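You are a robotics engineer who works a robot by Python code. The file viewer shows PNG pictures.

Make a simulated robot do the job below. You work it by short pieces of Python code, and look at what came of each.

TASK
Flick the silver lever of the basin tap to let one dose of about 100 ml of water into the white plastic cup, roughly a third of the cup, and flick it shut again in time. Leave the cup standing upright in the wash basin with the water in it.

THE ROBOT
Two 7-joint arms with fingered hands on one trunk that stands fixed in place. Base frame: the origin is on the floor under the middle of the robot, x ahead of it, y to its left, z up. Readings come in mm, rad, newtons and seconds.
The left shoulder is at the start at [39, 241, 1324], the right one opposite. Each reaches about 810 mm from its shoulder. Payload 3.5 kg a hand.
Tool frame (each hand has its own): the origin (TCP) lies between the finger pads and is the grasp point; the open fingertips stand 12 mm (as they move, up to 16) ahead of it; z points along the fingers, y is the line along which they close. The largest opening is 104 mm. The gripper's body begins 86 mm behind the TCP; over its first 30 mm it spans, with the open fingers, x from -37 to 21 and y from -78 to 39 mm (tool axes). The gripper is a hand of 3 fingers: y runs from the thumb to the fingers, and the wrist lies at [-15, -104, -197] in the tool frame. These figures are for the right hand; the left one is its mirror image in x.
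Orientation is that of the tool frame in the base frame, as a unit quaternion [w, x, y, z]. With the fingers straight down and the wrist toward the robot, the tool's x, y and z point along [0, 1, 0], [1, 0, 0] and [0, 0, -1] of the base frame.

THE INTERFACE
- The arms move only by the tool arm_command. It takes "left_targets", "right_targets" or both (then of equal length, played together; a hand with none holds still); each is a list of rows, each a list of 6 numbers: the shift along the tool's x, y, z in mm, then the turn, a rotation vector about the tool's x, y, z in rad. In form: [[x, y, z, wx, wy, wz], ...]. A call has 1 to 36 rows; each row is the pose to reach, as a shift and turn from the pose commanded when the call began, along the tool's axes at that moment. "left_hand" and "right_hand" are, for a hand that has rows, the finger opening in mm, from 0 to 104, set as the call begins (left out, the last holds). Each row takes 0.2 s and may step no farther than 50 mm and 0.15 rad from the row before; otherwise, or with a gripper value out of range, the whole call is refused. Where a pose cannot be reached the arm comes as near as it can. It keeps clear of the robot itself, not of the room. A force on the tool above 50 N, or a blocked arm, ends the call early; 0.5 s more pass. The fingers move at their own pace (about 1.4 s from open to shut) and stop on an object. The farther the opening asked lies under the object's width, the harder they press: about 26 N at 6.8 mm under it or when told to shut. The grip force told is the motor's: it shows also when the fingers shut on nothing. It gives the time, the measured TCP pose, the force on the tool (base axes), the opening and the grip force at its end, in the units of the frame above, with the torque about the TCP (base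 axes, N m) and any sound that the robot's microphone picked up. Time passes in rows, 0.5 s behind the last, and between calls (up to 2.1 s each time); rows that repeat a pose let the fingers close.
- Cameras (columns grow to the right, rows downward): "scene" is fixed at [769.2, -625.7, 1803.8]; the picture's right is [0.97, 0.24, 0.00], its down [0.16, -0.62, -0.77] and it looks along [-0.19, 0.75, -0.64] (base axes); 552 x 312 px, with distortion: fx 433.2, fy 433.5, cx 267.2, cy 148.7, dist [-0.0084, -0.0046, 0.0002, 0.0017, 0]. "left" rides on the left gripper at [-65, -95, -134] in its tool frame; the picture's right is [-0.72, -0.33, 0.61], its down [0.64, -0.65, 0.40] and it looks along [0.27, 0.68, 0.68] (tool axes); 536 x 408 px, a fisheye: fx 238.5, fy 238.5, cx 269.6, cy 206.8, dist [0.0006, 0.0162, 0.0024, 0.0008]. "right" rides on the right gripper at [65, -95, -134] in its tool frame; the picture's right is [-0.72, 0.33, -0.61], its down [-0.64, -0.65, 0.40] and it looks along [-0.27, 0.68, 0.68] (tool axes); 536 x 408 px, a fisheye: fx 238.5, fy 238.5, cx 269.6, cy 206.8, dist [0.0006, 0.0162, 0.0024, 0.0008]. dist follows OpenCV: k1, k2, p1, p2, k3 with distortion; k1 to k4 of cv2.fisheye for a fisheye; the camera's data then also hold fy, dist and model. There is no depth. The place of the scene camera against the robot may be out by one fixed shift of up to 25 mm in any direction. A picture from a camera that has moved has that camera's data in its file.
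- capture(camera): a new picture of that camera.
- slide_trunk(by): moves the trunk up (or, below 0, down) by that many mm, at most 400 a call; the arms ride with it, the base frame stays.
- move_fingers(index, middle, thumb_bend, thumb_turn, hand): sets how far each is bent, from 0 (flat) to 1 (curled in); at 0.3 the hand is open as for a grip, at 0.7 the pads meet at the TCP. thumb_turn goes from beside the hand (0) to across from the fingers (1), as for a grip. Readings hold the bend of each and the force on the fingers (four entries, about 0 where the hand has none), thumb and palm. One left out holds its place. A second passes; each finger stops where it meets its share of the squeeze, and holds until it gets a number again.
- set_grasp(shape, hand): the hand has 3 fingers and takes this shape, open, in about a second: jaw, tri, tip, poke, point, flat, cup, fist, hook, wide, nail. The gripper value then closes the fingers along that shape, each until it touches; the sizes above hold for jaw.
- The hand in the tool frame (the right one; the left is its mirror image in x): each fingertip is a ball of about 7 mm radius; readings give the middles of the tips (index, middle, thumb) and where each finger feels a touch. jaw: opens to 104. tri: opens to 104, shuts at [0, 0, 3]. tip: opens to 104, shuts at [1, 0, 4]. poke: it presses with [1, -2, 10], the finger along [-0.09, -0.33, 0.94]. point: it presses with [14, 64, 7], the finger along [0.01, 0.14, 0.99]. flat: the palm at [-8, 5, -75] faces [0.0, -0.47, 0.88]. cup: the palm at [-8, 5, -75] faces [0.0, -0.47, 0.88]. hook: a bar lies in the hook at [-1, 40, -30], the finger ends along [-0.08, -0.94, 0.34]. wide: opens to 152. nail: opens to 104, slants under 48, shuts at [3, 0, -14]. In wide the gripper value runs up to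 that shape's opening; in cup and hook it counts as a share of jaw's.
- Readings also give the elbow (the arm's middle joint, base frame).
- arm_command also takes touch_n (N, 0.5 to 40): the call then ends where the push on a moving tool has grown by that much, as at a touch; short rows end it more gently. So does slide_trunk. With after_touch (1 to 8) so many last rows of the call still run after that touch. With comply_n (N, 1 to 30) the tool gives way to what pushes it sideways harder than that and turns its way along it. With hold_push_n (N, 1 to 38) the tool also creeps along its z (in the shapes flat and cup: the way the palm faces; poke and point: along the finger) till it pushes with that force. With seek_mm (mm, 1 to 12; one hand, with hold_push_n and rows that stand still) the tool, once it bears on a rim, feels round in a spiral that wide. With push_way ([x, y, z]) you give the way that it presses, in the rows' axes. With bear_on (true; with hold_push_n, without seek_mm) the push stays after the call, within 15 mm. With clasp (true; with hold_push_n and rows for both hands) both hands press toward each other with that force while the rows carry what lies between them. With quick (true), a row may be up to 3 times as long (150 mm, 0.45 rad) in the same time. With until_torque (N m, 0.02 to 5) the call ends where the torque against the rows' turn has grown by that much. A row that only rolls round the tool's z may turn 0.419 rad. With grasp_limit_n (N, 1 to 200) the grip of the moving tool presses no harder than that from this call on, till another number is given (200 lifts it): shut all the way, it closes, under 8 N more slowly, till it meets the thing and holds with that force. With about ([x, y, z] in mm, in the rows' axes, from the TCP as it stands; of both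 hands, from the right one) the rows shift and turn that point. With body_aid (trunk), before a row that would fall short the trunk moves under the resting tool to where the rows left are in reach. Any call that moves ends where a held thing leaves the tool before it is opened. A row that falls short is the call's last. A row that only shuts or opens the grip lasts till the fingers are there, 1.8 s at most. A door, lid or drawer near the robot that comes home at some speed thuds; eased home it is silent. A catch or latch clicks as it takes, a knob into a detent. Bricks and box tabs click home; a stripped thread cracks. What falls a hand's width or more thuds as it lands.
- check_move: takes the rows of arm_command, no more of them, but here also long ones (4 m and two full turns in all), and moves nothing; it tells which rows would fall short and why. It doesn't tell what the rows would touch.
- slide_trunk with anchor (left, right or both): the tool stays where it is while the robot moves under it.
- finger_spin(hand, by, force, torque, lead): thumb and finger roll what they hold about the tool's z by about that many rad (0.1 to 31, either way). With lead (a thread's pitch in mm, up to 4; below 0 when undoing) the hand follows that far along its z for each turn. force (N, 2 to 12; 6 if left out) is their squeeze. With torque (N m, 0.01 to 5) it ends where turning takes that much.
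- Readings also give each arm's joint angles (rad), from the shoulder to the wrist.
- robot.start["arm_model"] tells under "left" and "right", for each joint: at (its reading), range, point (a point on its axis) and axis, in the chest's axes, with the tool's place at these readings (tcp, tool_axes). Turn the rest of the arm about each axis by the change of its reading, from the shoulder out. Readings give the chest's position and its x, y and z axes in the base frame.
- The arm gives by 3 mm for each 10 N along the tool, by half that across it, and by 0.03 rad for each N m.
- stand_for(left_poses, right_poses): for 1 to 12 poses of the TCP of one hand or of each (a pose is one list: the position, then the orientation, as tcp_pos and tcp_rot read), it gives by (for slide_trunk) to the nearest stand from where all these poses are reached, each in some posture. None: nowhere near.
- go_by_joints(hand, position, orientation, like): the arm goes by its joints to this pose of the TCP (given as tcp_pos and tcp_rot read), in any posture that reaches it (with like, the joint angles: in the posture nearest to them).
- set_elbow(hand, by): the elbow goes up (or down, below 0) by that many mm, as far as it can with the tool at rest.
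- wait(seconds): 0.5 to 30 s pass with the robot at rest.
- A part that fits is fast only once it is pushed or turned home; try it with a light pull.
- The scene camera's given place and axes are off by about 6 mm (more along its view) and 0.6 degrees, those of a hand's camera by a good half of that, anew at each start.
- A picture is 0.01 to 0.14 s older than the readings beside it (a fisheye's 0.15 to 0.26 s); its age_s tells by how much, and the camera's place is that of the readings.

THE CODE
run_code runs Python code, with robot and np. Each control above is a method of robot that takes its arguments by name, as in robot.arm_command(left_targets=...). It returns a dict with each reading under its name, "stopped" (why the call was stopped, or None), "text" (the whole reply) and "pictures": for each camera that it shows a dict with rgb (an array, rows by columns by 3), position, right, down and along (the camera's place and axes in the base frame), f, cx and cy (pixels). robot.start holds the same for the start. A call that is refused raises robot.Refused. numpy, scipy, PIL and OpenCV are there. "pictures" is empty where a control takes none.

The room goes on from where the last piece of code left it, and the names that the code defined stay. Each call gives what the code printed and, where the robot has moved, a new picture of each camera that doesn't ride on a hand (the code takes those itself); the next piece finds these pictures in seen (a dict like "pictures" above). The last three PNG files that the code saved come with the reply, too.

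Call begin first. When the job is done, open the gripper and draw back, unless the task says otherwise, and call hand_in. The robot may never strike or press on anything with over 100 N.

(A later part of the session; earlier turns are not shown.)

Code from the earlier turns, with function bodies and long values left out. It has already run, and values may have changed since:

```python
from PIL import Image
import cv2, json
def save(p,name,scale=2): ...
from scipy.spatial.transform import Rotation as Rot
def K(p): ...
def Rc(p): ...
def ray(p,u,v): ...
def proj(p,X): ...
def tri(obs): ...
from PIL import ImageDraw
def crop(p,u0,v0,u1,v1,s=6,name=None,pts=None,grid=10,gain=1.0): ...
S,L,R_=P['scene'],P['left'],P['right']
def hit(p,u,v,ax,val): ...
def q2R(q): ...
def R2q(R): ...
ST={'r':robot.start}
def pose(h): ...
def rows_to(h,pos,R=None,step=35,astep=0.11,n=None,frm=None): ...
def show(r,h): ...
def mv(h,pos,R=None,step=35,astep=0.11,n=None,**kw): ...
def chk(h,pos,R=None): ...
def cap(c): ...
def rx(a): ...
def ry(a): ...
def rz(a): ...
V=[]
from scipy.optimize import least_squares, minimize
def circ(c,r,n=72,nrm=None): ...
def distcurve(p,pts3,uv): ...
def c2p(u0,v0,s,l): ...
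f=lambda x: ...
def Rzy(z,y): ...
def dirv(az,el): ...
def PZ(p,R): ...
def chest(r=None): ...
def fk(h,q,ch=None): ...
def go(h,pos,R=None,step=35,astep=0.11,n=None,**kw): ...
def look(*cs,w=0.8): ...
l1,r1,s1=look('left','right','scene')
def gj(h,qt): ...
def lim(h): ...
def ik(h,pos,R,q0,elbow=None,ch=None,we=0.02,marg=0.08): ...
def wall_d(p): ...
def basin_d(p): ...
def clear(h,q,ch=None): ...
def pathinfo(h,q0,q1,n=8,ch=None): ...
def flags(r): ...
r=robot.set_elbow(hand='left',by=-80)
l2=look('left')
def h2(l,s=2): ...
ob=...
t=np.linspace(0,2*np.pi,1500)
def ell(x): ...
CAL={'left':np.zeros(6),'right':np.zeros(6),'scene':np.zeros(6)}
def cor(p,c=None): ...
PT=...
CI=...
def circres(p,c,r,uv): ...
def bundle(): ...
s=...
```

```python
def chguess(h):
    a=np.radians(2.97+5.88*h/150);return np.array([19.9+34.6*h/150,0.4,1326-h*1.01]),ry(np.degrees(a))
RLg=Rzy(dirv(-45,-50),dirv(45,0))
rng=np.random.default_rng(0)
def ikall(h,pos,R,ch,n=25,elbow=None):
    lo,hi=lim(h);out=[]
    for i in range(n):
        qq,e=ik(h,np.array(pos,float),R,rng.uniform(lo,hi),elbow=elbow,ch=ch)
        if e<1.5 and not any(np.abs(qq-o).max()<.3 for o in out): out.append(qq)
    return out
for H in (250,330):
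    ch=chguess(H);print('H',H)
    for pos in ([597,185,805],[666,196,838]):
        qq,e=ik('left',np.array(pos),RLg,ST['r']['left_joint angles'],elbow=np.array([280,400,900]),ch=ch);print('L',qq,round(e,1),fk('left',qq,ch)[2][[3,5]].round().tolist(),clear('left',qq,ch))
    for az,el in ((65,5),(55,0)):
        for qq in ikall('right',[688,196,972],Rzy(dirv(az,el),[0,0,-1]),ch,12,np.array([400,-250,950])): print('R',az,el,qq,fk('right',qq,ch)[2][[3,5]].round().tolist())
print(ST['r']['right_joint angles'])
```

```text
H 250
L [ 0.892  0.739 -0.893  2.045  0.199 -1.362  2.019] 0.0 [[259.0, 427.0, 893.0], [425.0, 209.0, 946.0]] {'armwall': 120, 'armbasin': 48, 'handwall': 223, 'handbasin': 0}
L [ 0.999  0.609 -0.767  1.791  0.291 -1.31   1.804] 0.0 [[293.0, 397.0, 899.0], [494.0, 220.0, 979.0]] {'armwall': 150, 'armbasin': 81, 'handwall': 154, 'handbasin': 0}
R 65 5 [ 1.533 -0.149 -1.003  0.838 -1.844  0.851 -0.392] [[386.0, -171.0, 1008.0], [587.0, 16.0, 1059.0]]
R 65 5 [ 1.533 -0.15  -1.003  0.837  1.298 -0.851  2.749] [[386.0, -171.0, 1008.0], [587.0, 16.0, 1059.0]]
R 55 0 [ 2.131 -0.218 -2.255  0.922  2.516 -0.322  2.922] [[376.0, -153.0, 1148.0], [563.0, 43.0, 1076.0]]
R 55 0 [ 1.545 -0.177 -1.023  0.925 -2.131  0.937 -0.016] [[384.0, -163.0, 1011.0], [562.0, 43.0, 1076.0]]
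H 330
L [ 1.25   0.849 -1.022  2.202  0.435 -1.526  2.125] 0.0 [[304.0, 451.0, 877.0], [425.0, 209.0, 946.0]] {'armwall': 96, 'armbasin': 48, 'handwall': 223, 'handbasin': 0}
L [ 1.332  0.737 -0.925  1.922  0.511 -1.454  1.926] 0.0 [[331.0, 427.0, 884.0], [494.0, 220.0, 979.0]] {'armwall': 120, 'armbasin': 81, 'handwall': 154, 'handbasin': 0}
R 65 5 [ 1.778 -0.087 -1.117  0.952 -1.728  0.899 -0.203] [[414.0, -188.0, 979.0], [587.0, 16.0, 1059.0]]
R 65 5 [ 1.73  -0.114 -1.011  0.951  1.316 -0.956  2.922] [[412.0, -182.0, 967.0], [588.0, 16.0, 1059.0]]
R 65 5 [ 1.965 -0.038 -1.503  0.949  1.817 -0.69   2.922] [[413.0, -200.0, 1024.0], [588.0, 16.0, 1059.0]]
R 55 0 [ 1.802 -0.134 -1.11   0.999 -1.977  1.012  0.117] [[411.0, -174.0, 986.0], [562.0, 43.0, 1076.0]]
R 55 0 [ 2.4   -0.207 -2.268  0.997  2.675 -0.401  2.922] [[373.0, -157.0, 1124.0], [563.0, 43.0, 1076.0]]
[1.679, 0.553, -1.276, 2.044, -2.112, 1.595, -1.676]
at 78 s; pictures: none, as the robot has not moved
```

```python
from scipy.spatial.transform import Slerp
class Halt(Exception): pass
def sgo(h,pos,R=None,seg=45,aseg=0.3,step=15,astep=0.08,verbose=True,**kw):
    p0,Ra=pose(h);pos=np.array(pos,float);R=Ra if R is None else R
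    w=Rot.from_matrix(Ra.T@R).as_rotvec()
    n=int(max(1,np.ceil(np.linalg.norm(pos-p0)/seg),np.ceil(np.linalg.norm(w)/aseg)))
    for i in range(1,n+1):
        pi=p0+(pos-p0)*i/n;Ri=Ra@Rot.from_rotvec(w*i/n).as_matrix()
        rows=rows_to(h,pi,Ri,step,astep)
        c=robot.check_move(**{h+'_targets':rows})
        if 'every row is in reach' not in c['text']: raise Halt(c['text'])
        r=robot.arm_command(**{h+'_targets':rows},**kw);ST['r']=r
        if verbose or i==n: print(r['t'],r[h+'_tcp_pos'],'F',r[h+'_ft_force'],'elb',r[h+'_elbow'],flags(r))
        if r['stopped'] or 'leant' in r['text']: raise Halt(r['text'])
        if wall_d(r['left_elbow'])<70: raise Halt('elbow near wall %s'%r['left_elbow'])
    return r
sgo('left',[570,200,1000],RLg)
print(ST['r']['left_joint angles'])
l3=look('left');l3['cam']='left';save(l3,'a.png')
```

```text
79.4 [492.6, 213.2, 1001.0] F [-0.2, -0.4, -0.4] elb [174.9, 399.1, 935.5] []
80.7 [531.4, 206.4, 1001.0] F [-0.9, -0.3, 0.4] elb [207.1, 369.9, 933.7] []
81.9 [570.5, 199.8, 999.3] F [0.1, -0.4, 0.6] elb [242.9, 331.6, 936.5] []
[0.674, 0.333, -0.281, 2.155, 0.131, -1.702, 1.4]
at 83 s; pictures: scene, a.png
```

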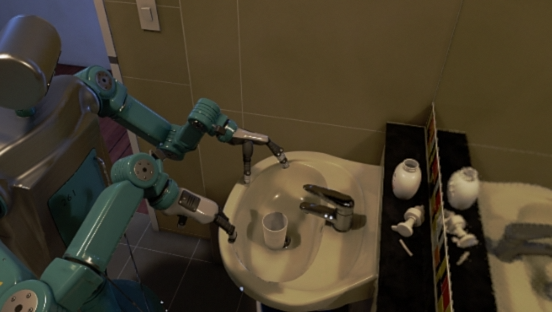

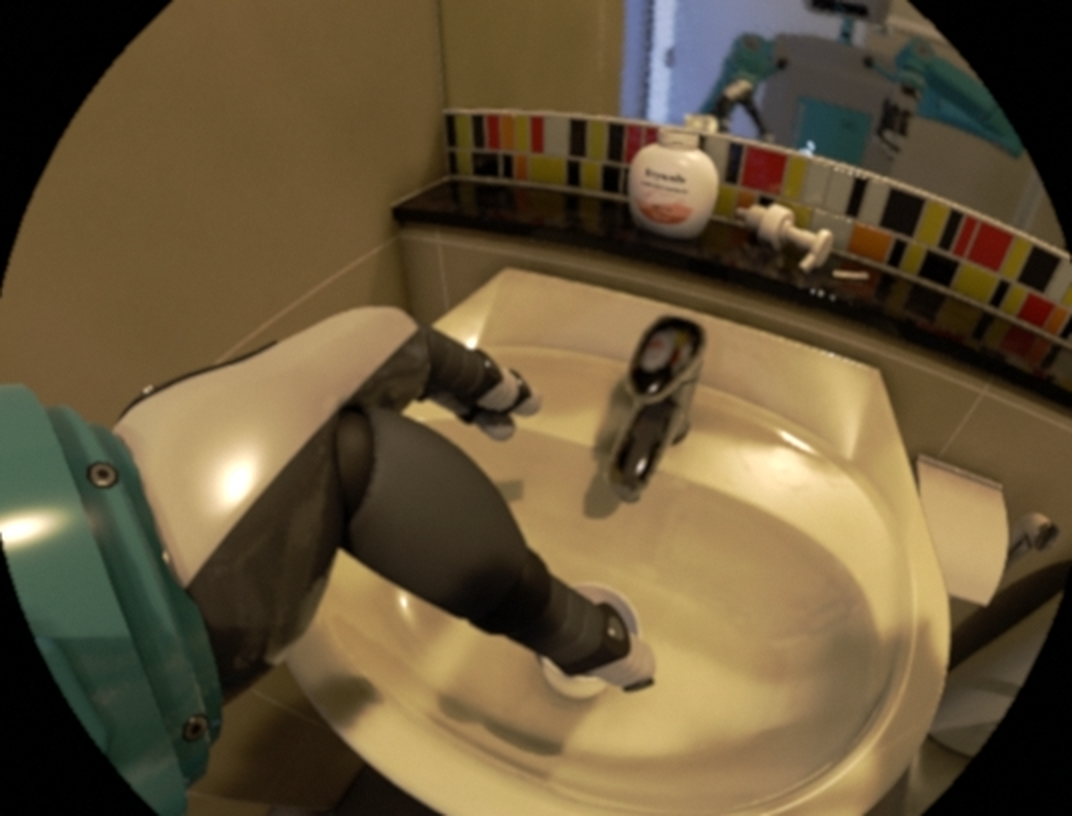

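```python
for i in range(2):
    r=robot.slide_trunk(by=-55,anchor='both');ST['r']=r
    print(r['t'],r['stopped'],r['left_tcp_pos'],r['left_elbow'],r['right_tcp_pos'],r['right_elbow'],r['chest position'],flags(r),r['left_joint angles'])
    if r['stopped'] or wall_d(r['left_elbow'])<90: break
RR=Rzy(dirv(65,5),[0,0,-1])
for pos in ([688,196,972],[640,80,1040],[620,30,1060]):
    qq,e=ik('right',np.array(pos),RR,[1.533,-0.149,-1.003,0.838,-1.844,0.851,-0.392],elbow=np.array([400,-250,950]));print(pos,qq,round(e,1))
print(r['right_joint angles'])
pathinfo('right',r['right_joint angles'],qq)
```

```text
84.3 None [571.4, 199.6, 1000.1] [289.9, 327.4, 904.9] [499.1, -62.5, 1049.9] [362.8, -368.9, 1141.4] [73.0, 0.3, 1122.0] [] [0.855, 0.316, -0.253, 2.232, 0.182, -1.904, 1.382]
86.5 None [570.6, 199.4, 1000.1] [343.0, 394.1, 926.7] [498.2, -60.8, 1050.1] [388.6, -359.0, 1114.0] [96.1, 0.6, 1066.4] [] [1.206, 0.572, -0.44, 2.279, 0.524, -2.009, 1.716]
[688, 196, 972] [ 1.554 -0.101 -1.008  0.997 -1.925  0.883 -0.262] 0.0
[640, 80, 1040] [ 1.368  0.104 -0.608  1.569 -2.082  1.351 -0.153] 0.0
[620, 30, 1060] [ 1.296  0.109 -0.408  1.718 -2.095  1.561 -0.177] 0.0
[1.993, 0.485, -1.077, 2.018, -1.859, 1.826, -1.665]
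0.00 tcp [ 499.  -60. 1052.] elb [ 389. -358. 1116.] wr [ 394. -109. 1244.] {'armwall': 553, 'armbasin': 361, 'handwall': 421, 'handbasin': 183}
0.12 tcp [ 505.  -29. 1057.] elb [ 397. -346. 1095.] wr [ 406. -108. 1241.] {'armwall': 543, 'armbasin': 355, 'handwall': 416, 'handbasin': 182}
0.25 tcp [ 513.   -4. 1064.] elb [ 403. -334. 1072.] wr [ 419. -109. 1237.] {'armwall': 531, 'armbasin': 348, 'handwall': 410, 'handbasin': 182}
0.38 tcp [ 524.   17. 1071.] elb [ 407. -322. 1048.] wr [ 434. -112. 1231.] {'armwall': 519, 'armbasin': 340, 'handwall': 403, 'handbasin': 181}
0.50 tcp [ 538.   31. 1078.] elb [ 408. -310. 1024.] wr [ 450. -116. 1222.] {'armwall': 505, 'armbasin': 330, 'handwall': 395, 'handbasin': 178}
0.62 tcp [ 555.   39. 1083.] elb [ 406. -298. 1000.] wr [ 467. -123. 1210.] {'armwall': 489, 'armbasin': 317, 'handwall': 387, 'handbasin': 173}
0.75 tcp [ 575.   41. 1082.] elb [ 402. -285.  975.] wr [ 485. -131. 1193.] {'armwall': 463, 'armbasin': 298, 'handwall': 377, 'handbasin': 164}
0.88 tcp [ 597.   38. 1075.] elb [ 396. -273.  951.] wr [ 503. -140. 1172.] {'armwall': 457, 'armbasin': 280, 'handwall': 366, 'handbasin': 152}
1.00 tcp [ 620.   30. 1060.] elb [ 386. -261.  927.] wr [ 519. -150. 1147.] {'armwall': 441, 'armbasin': 262, 'handwall': 356, 'handbasin': 136}
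at 86 s; pictures: scene
```

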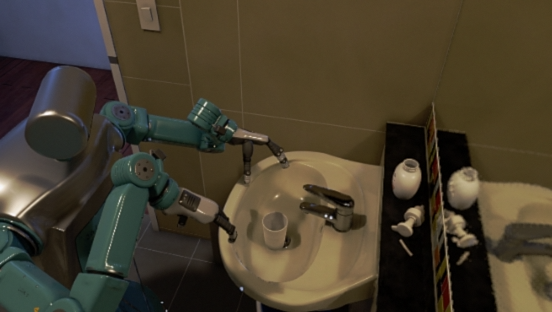

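```python
sgo('right',[600,-20,1060],RR,verbose=False)
print(ST['r']['right_joint angles'])
sgo('right',[660,50,980],Rzy(dirv(65,20),[0,0,-1]),verbose=False)
print(ST['r']['right_joint angles'])
r2=look('right');r2['cam']='right';save(r2,'a.png');print(r2['position'])
```

```text
96.0 [599.0, -18.3, 1058.6] F [0.0, 0.1, 0.4] elb [366.8, -405.8, 1007.5] []
[1.564, 0.644, -0.906, 1.855, -1.639, 1.086, -0.03]
99.2 [662.4, 50.3, 978.0] F [0.9, 0.4, 0.1] elb [373.8, -339.1, 934.0] []
[1.319, 0.412, -0.956, 1.569, -1.742, 0.679, -0.328]
[ 653.6 -121.5 1022.5]
at 100 s; pictures: scene, a.png
```

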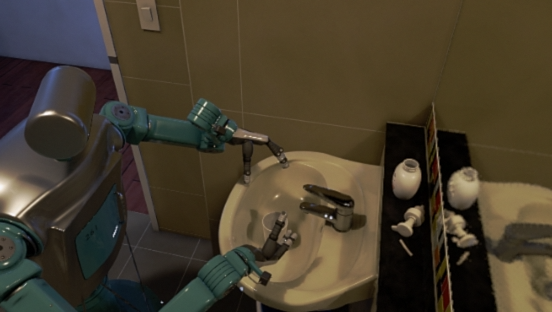

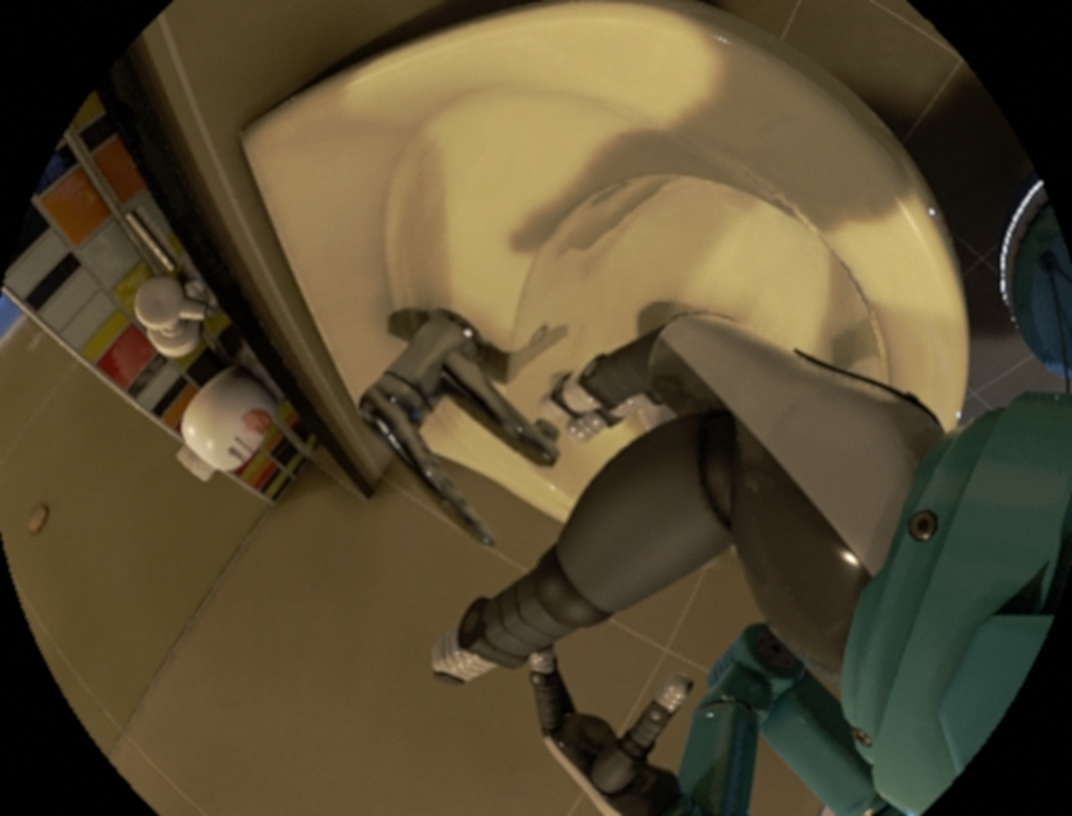

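```python
def ortho(p,ax,val,ar,br,s=5,gain=1.6,grid=10,name=None,pts=None):
    # ax=1: plane y=val, a=x, b=z ; ax=2: plane z=val, a=x,b=y ; ax=0: plane x=val, a=y,b=z
    a=np.arange(ar[0],ar[1],1/s);b=np.arange(br[1],br[0],-1/s);A,B=np.meshgrid(a,b);C=np.full(A.shape,float(val))
    X=np.stack({1:[A,C,B],2:[A,B,C],0:[C,A,B]}[ax],-1).reshape(-1,3)
    uv=proj(cor(p),X).reshape(A.shape+(2,)).astype(np.float32)
    im=cv2.remap(p['rgb'],uv[...,0],uv[...,1],cv2.INTER_CUBIC)
    im=Image.fromarray(np.clip(im*float(gain),0,255).astype(np.uint8));d=ImageDraw.Draw(im)
    for u in range((ar[0]//grid+1)*grid,ar[1],grid):
        d.text(((u-ar[0])*s-8,2),str(u),fill='cyan')
        for v in range((br[0]//grid+1)*grid,br[1],grid): 
            x,y=(u-ar[0])*s,(br[1]-v)*s;d.ellipse([x-1,y-1,x+1,y+1],fill='cyan')
    for v in range((br[0]//grid+1)*grid,br[1],grid): d.text((2,(br[1]-v)*s-5),str(v),fill='cyan')
    if name: im.save(name)
    return im
ortho(r2,1,196,(635,825),(835,1005),5,name='a.png',gain=2)
ortho(V[2]|{'cam':'right'},1,196,(635,825),(835,1005),5,name='b.png')
crop(l3,280,145,380,265,8,'c.png',gain=1.4)
```

```text
at 100 s; pictures: a.png, b.png, c.png
```

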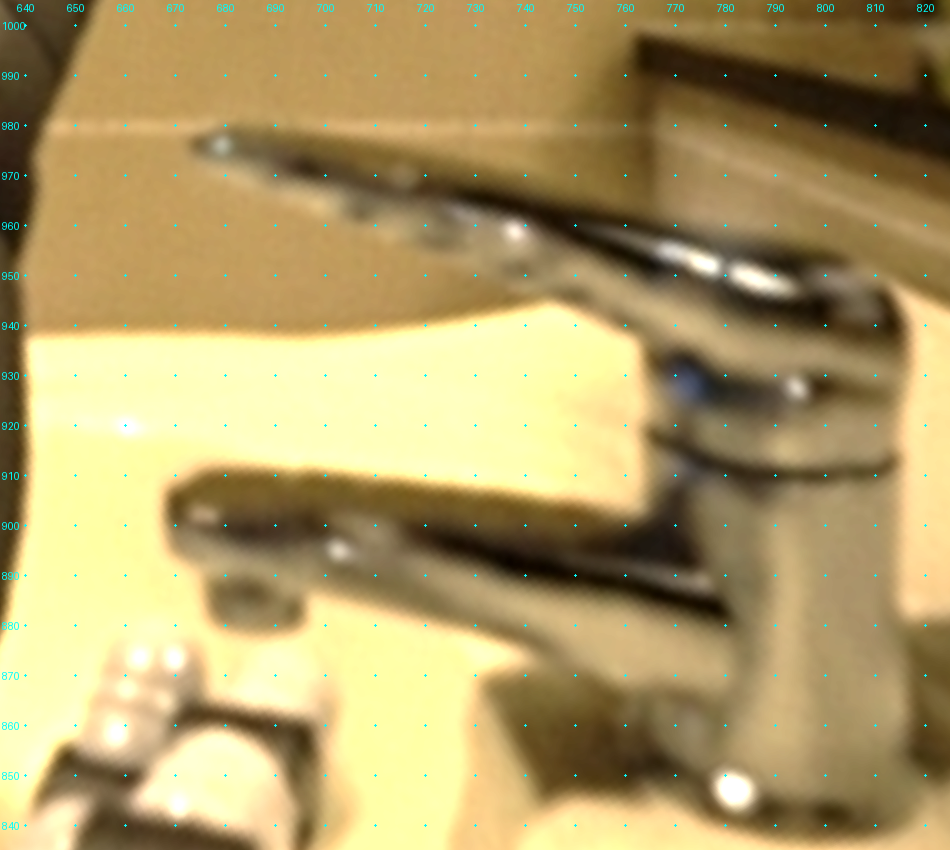

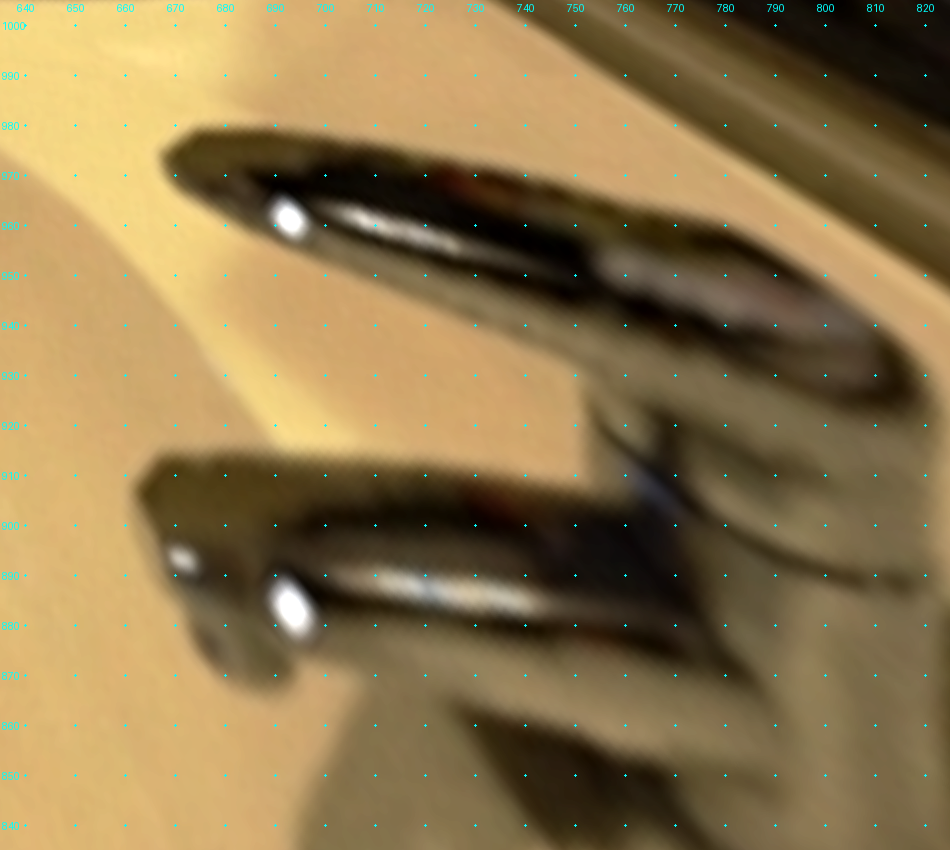

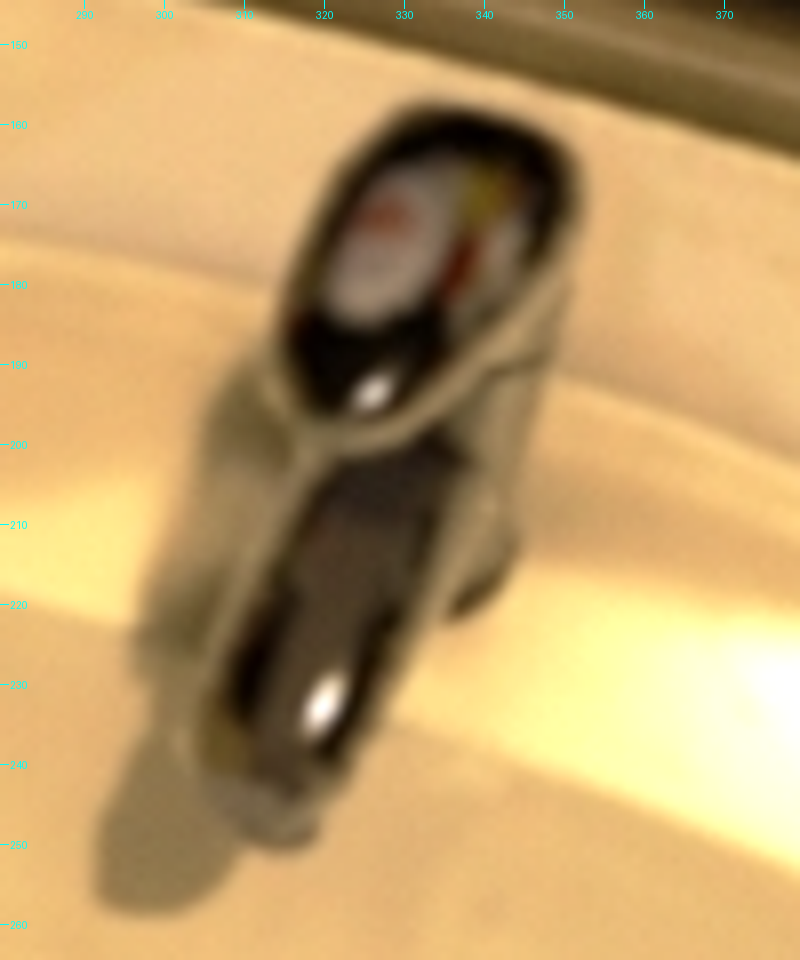

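```python
def op(p,X): return (p,*proj(cor(p),X)[0])
PT['lever']+= [op(r2,[673,196,976]),(l3,321,200.5)]
PT['spout']+= [op(r2,[668,196,902])]
PT['br']+=[(r2,121.3,67.5),(l3,439,184.5)]
PT['bl']+=[(l3,252.5,134)]
D=bundle()
print('aer',tri([op(cor(r2),[686,196,882.5]),(cor(l3),313.5,245.5),(cor(V[2]),189.5,264.5)]))
ims=[ortho(l3,2,z,(650,830),(150,245),5,gain=1.4) for z in (970,900)]
im=Image.new('RGB',(900,950));im.paste(ims[0],(0,0));im.paste(ims[1],(0,475));im.save('a.png')
ims=[ortho(p,1,196,(410,760),(720,900),3,gain=1.4,grid=20) for p in (r2,r1)]
im=Image.new('RGB',(1050,1080));im.paste(ims[0],(0,0));im.paste(ims[1],(0,540));im.save('b.png')
```

```text
left [-1.553 -0.586  5.379 -0.003  0.019  0.026]
right [1.372 1.23  0.607 0.281 0.093 0.068]
scene [ 2.164 10.885 10.205 -0.188  0.481  0.213]
overflow [733.354 198.565 809.883] [ 0.2 -0.7 -0.1 -0.5  0.7  0.2 -0.1  0.7]
bl [880.022 394.442 913.727] [-1.3 -0.2 -0.2 -1.3  0.2  0.2  0.2 -0.7 -0.6 -0.1  0.6  0.5  0.1  0.2 -0.1  0. ]
br [881.812   6.415 912.839] [ 0.2 -0.6  0.7  0.4 -0.2  0.6 -0.5 -0.1 -0.   0.1 -0.2  0.1 -0.4  0.1 -0.3  0.3]
lever [670.587 194.459 973.173] [-0.5 -0.3  1.3  0.6  0.3 -0.4  0.5 -1.2  0.5  0.1  1.   0.7  1.2  0.1 -1.  -0.7]
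spout [665.99  196.397 899.11 ] [ 0.  -1.1 -0.8  1.   0.2 -0.3  0.9  1.6 -1.3 -1.9  0.3 -0.4  0.9  0.1]
rim [599.797 184.246 823.615  35.84 ] [ 0.  -0.2  0.1 -0.2  0.1  0.1  0.1 -0.1 -0.3  0.1  0.3  0.1  0.   0.2  0.   0.2 -0.1 -0.2  0.  -0.2  0.3 -0.  -0.2 -0.1  0.   0.  -0.1  0.1]
bot [600.16  184.577 737.978  31.002] [ 0.1  0.1  0.4 -0.1  0.2 -0.   0.3 -0.2 -0.1  0.1  0.   0.1 -0.5 -0.4 -0.3  0.2 -0.3  0.1]
aer (array([684.323, 193.641, 882.331]), [array([ 2.6, -0.5]), array([ 0.5, -2.2]), array([-0.2, -0.6])])
at 100 s; pictures: a.png, b.png
```

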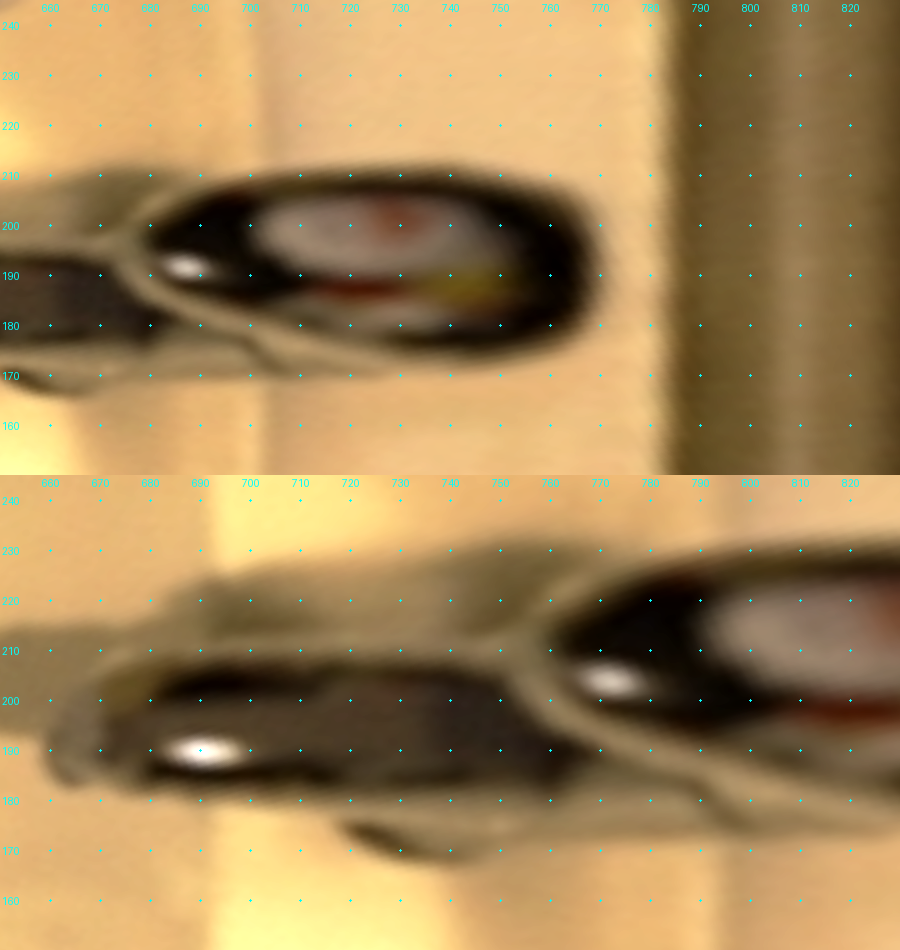

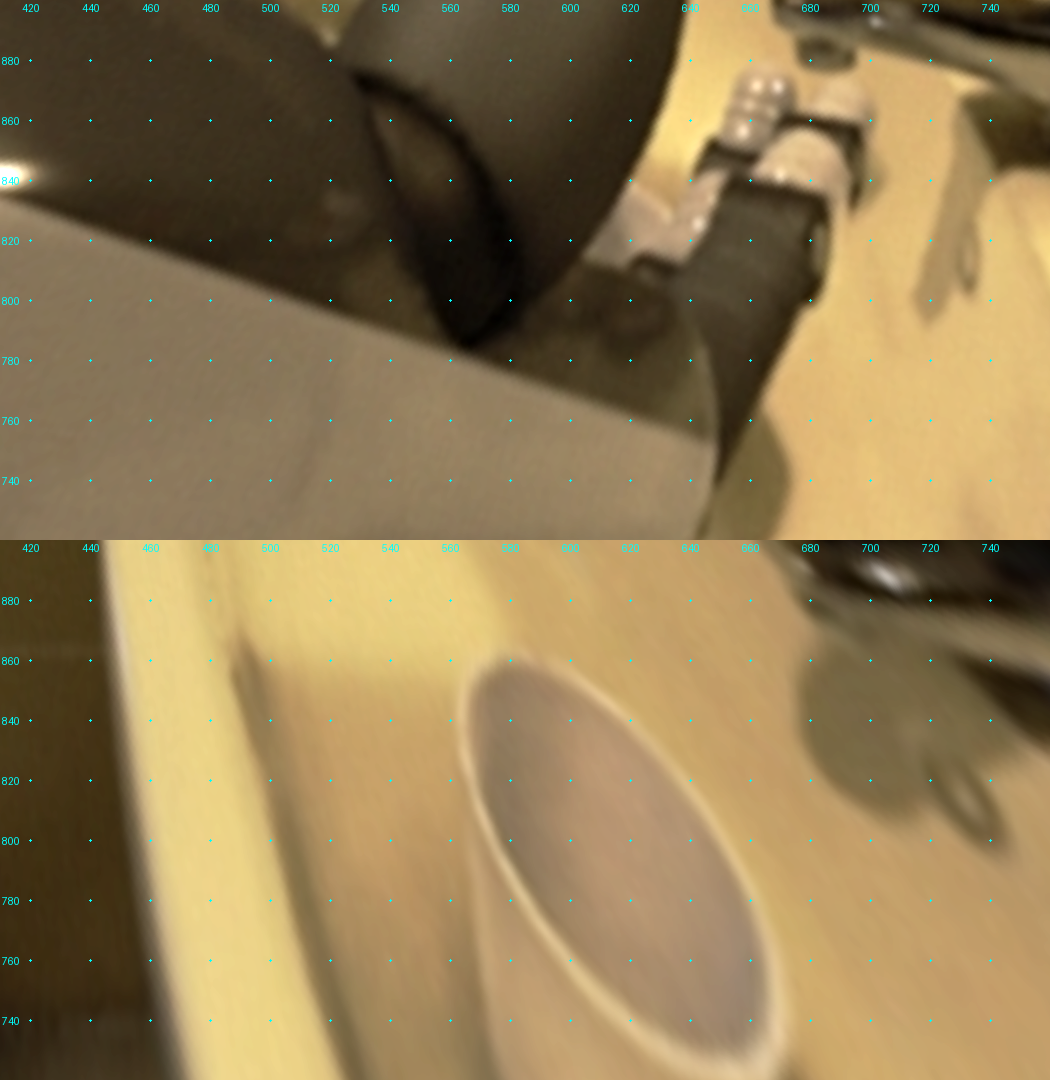

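```python
sgo('right',[540,-30,1000],Rzy(dirv(85,15),[0,0,-1]),verbose=False)
r3=look('right');r3['cam']='right';save(r3,'c.png');print(r3['position'])
ims=[ortho(p,2,850,(420,560),(80,330),3,gain=1.2,grid=20) for p in (l2,r1,l1)]
im=Image.new('RGB',(1260,750))
for i,a in enumerate(ims): im.paste(a,(420*i,0))
im.save('a.png')
```

```text
104.2 [540.2, -29.1, 999.7] F [0.5, 0.1, 0.2] elb [321.9, -425.9, 939.8] []
[ 591.8 -188.4 1057.8]
at 105 s; pictures: scene, c.png, a.png
```

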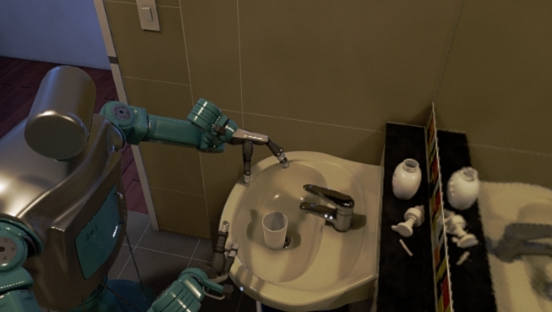

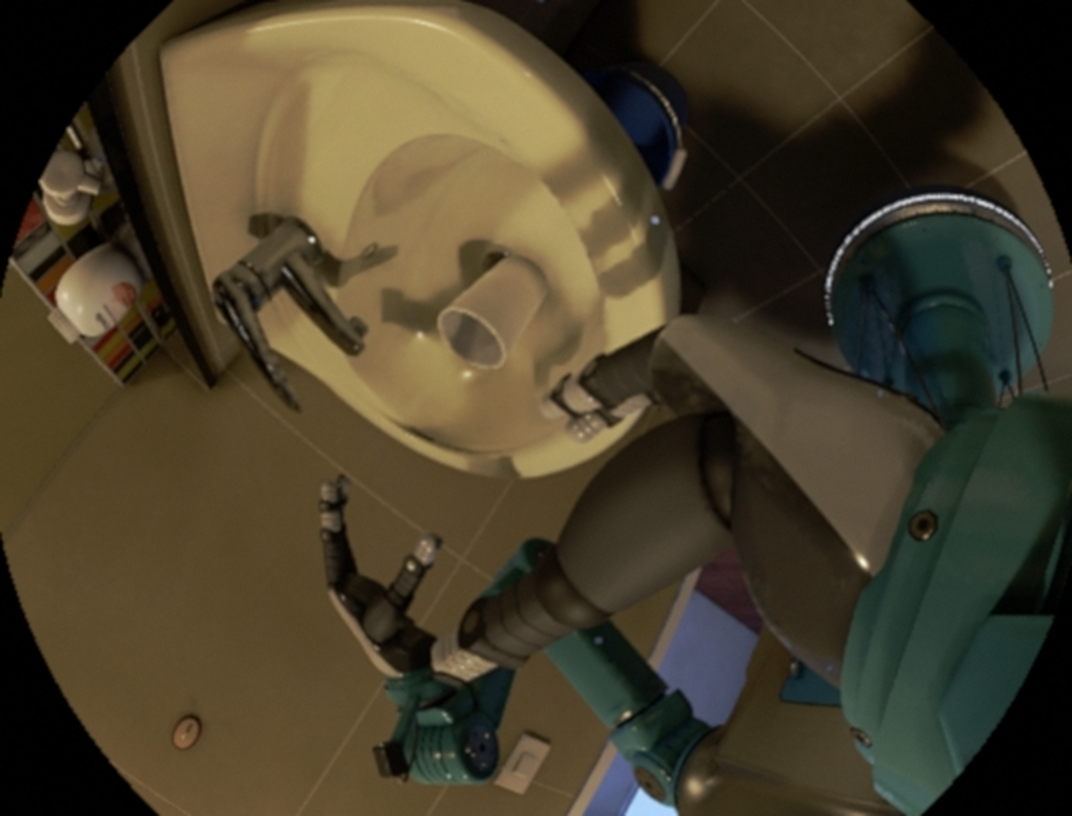

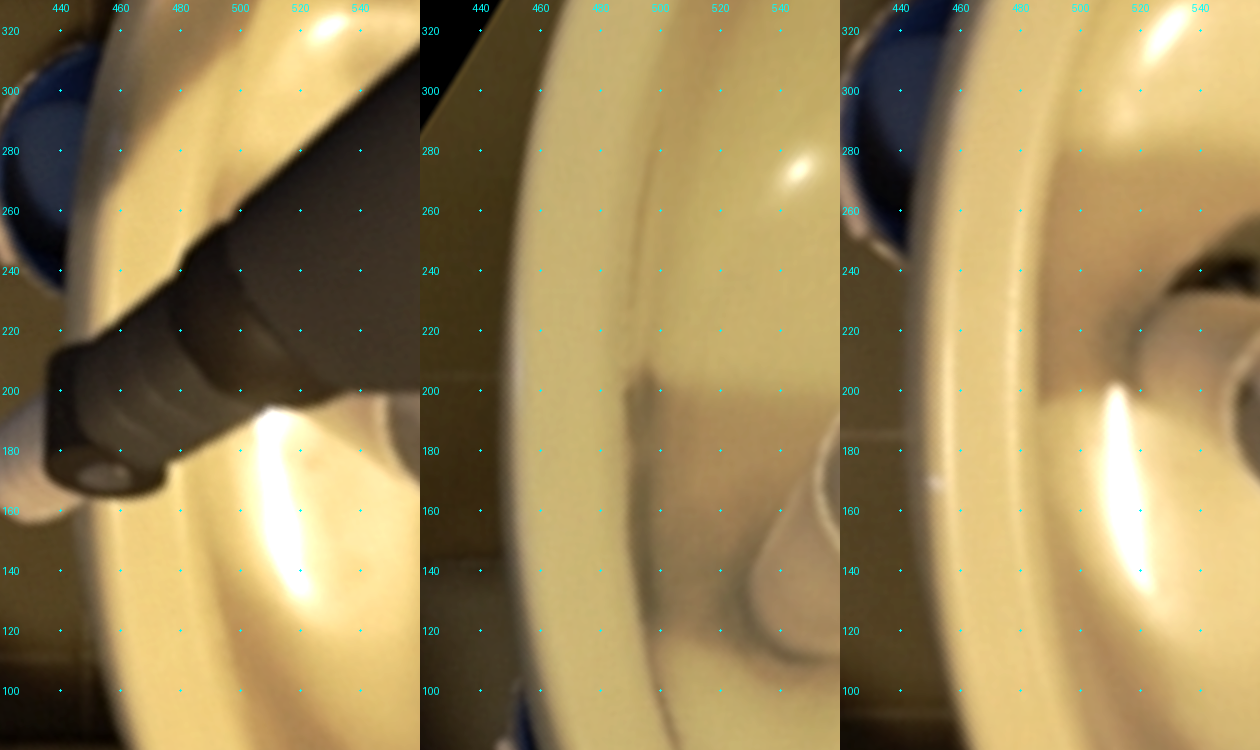

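```python
zl=RLg[:,2]
G=np.array([599.5,184.5,804])
sgo('left',G-zl*75,RLg,seg=50,step=12,verbose=False)
l4,r4=look('left','right');l4['cam']='left';r4['cam']='right'
print(pose('left')[0],ST['r']['left_joint angles'])
pts=np.r_[circ([599.8,184.2,823.6],35.8,24),circ([600,184.5,738],31,24)]
crop(cor(l4),200,130,400,350,5,'a.png',pts=pts,gain=1.3);crop(cor(r4),130,80,350,280,5,'b.png',pts=pts,gain=1.6)
```

```text
108.9 [566.7, 220.3, 861.7] F [0.3, -0.8, 0.0] elb [246.7, 439.7, 872.7] []
[566.5 220.2 861.7] [0.77, 0.775, -0.52, 2.321, 0.328, -1.576, 1.826]
at 110 s; pictures: scene, a.png, b.png
```

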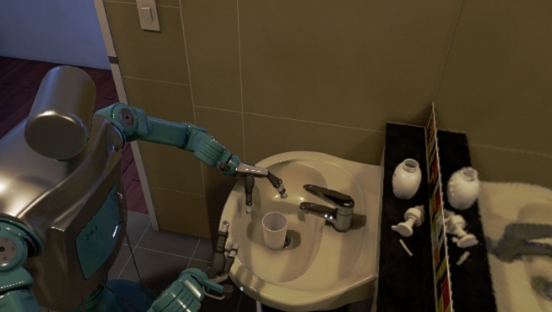

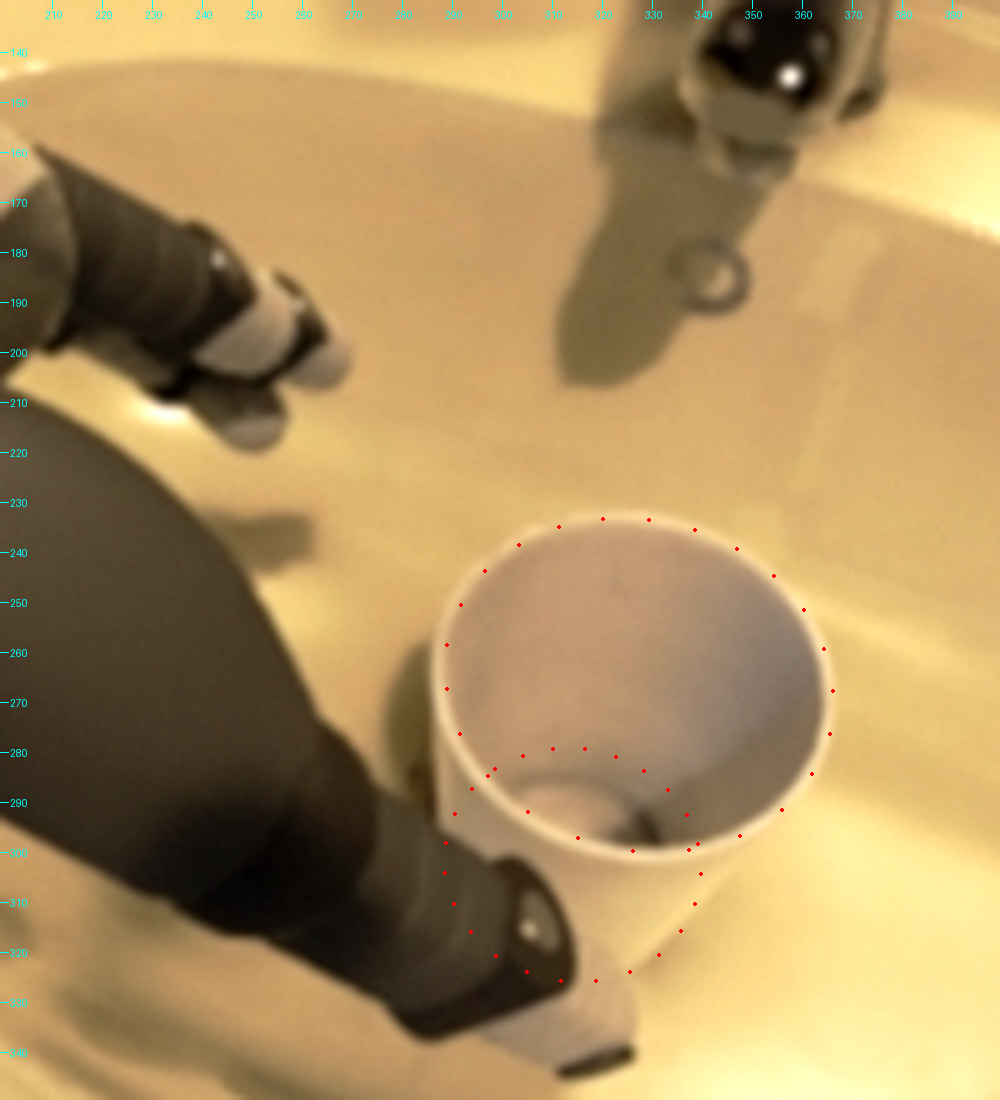

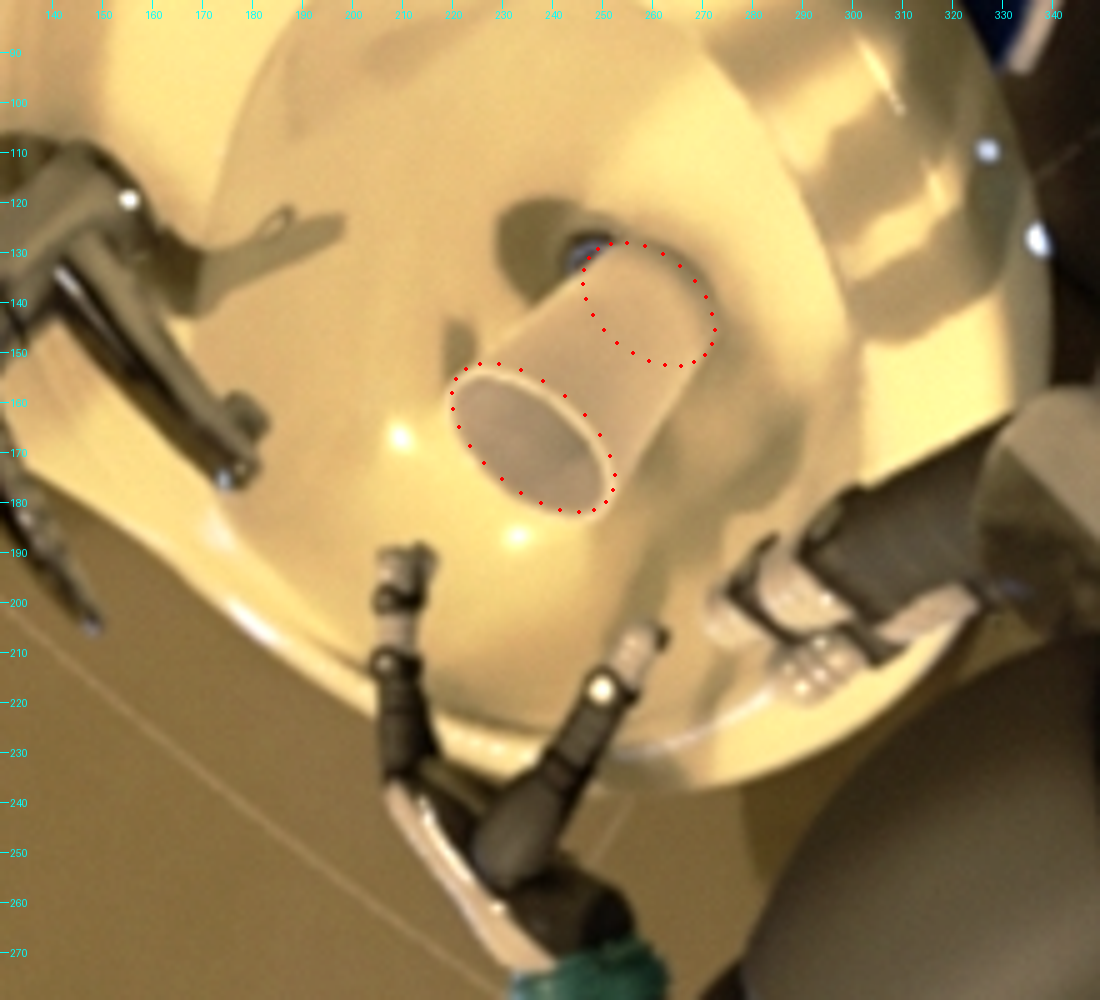

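```python
CI['rim']+=[(l4,c2p(200,130,5,[(620,516),(828,695),(655,856),(438,670),(500,548),(770,568),(780,816),(500,794)])),
 (r4,c2p(130,80,5,[(490,370),(560,407),(612,490),(585,517),(500,483),(453,405)]))]
CI['bot']+=[(r4,c2p(130,80,5,[(630,246),(680,268),(712,315)]))]
PT['overflow']+=[(l4,341.5,184.5),(r4,185.3,123)]
PT['lever']+=[(r4,149.5,206)]
D=bundle()
G=np.r_[D['rim'][0][:2],D['rim'][0][2]-21];print(G)
sgo('left',G-zl*25,RLg,seg=60,step=5,touch_n=5)
l5,r5=look('left','right');l5['cam']='left';r5['cam']='right'
crop(cor(l5),200,130,400,350,5,'a.png',gain=1.3);crop(cor(r5),130,80,350,280,5,'b.png',gain=1.6)
```

```text
left [-0.409 -0.694  6.379 -0.007 -0.045 -0.029]
right [0.788 0.449 0.221 0.202 0.105 0.141]
scene [ 5.598 11.237  7.796 -0.104  0.34   0.41 ]
overflow [735.041 200.407 808.572] [ 0.1 -0.9  0.1 -0.9 -0.1  0.6 -0.2  0.6  0.4  1.4 -0.4  0.6]
bl [880.046 394.172 913.801] [-1.4 -0.3 -0.3 -1.1  0.4  0.3  0.1 -0.9 -0.6  0.   0.4  0.3 -0.1  0.3 -0.2 -0.1]
br [882.486   6.332 912.447] [ 0.2 -0.7  0.8  0.5 -0.2  0.4 -0.3 -0.  -0.2  0.1 -0.   0.2 -0.2  0.3 -0.2  0.4]
lever [670.598 194.612 973.836] [-0.7 -0.2  1.2  0.5  0.4 -0.4  0.8 -1.1  0.1 -0.2  1.1  0.6  1.4  0.7 -1.6 -1.1  1.1 -0.7]
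spout [666.272 197.03  899.122] [ 0.1 -1.  -1.   1.1  0.2 -0.2  1.3  1.7 -1.6 -1.8  0.3 -0.3  1.1  0.4]
rim [599.245 184.395 825.377  35.785] [ 0.  -0.1  0.  -0.4  0.   0.2  0.1 -0.2 -0.3  0.1  0.3  0.   0.   0.1 -0.1  0.3 -0.4 -0.3  0.1 -0.3  0.2 -0.  -0.2 -0.2 -0.   0.1  0.   0.1 -0.2
 -0.9  0.4  0.1  0.5  0.5  0.9 -0.2 -0.2 -1.4 -0.4  0.1 -0.  -0.4]
bot [599.668 184.656 738.395  30.403] [ 0.1  0.   0.4  0.   0.1 -0.   0.2 -0.3 -0.3  0.1 -0.   0.2 -0.6 -0.5 -0.3  0.2 -0.3  0.1 -0.   0.1  0. ]
[599.245 184.395 804.377]
112.5 [588.7, 194.5, 824.4] F [-0.1, 0.0, -0.9] elb [252.6, 414.7, 852.1] []
at 113 s; pictures: scene, a.png, b.png
```

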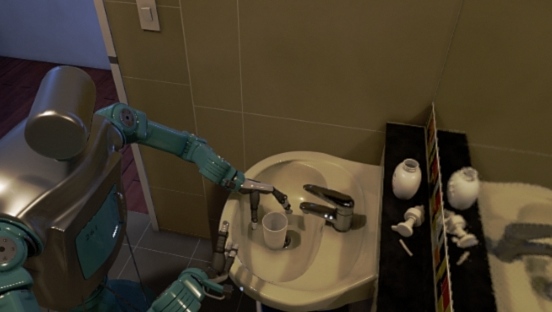

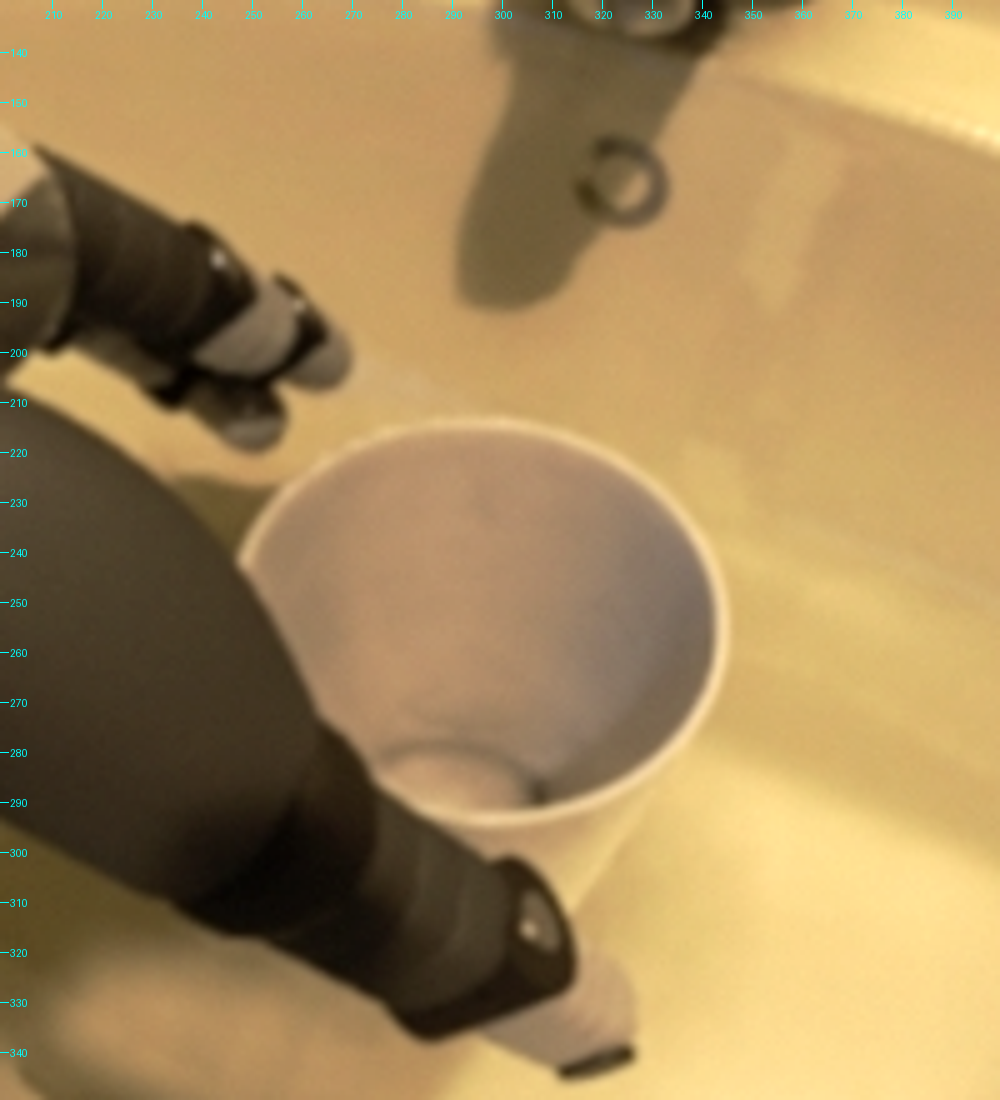

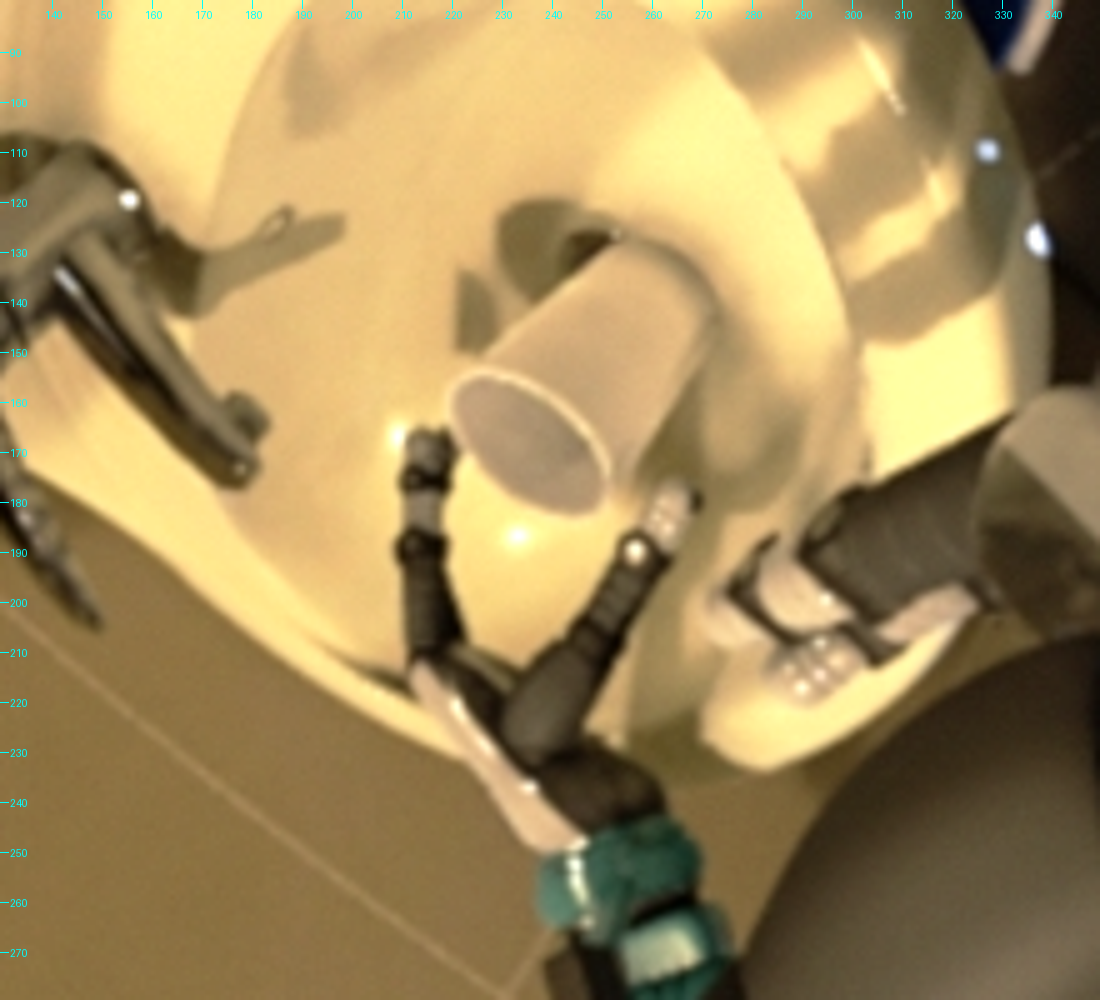

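```python
sgo('left',G,RLg,seg=60,step=4,touch_n=5)
r=robot.arm_command(left_targets=[[0]*6]*2,left_hand=84);show(r,'left');print(r['left_fingertips'],r['left_finger forces'])
l6,r6=look('left','right');l6['cam']='left';r6['cam']='right'
p,R=pose('left');tips=np.array(ST['r']['left_fingertips'])@R.T+p;print(tips,np.linalg.norm(tips[:,:2]-G[:2],axis=1))
pts=np.r_[circ(D['rim'][0][:3],35.8,24),tips]
crop(cor(l6),200,130,400,350,5,'a.png',gain=1.3,pts=pts);crop(cor(r6),190,110,300,230,9,'b.png',gain=1.6,pts=pts)
```

```text
115.2 [599.7, 184.8, 803.7] F [0.5, 0.3, -0.8] elb [253.8, 406.1, 847.1] []
t 116.8 stop None pos [599.7, 184.9, 803.2] rot [0.318, 0.359, 0.868, -0.131] F [0.6, 0.4, -0.2] gap 86.4 grip 0.0 elbow [253.8, 406.1, 847.1]
[[-5.8, 49.2, 3.7], [10.7, 48.7, 3.6], [0.4, -50.7, 2.5]] [0.0, 0.0, 0.0, 0.0, 0.0, 0.0]
[[639.268 214.923 804.165]
 [629.955 223.518 793.586]
 [566.37  147.245 800.705]] [50.337 49.736 49.607]
at 118 s; pictures: scene, a.png, b.png
```

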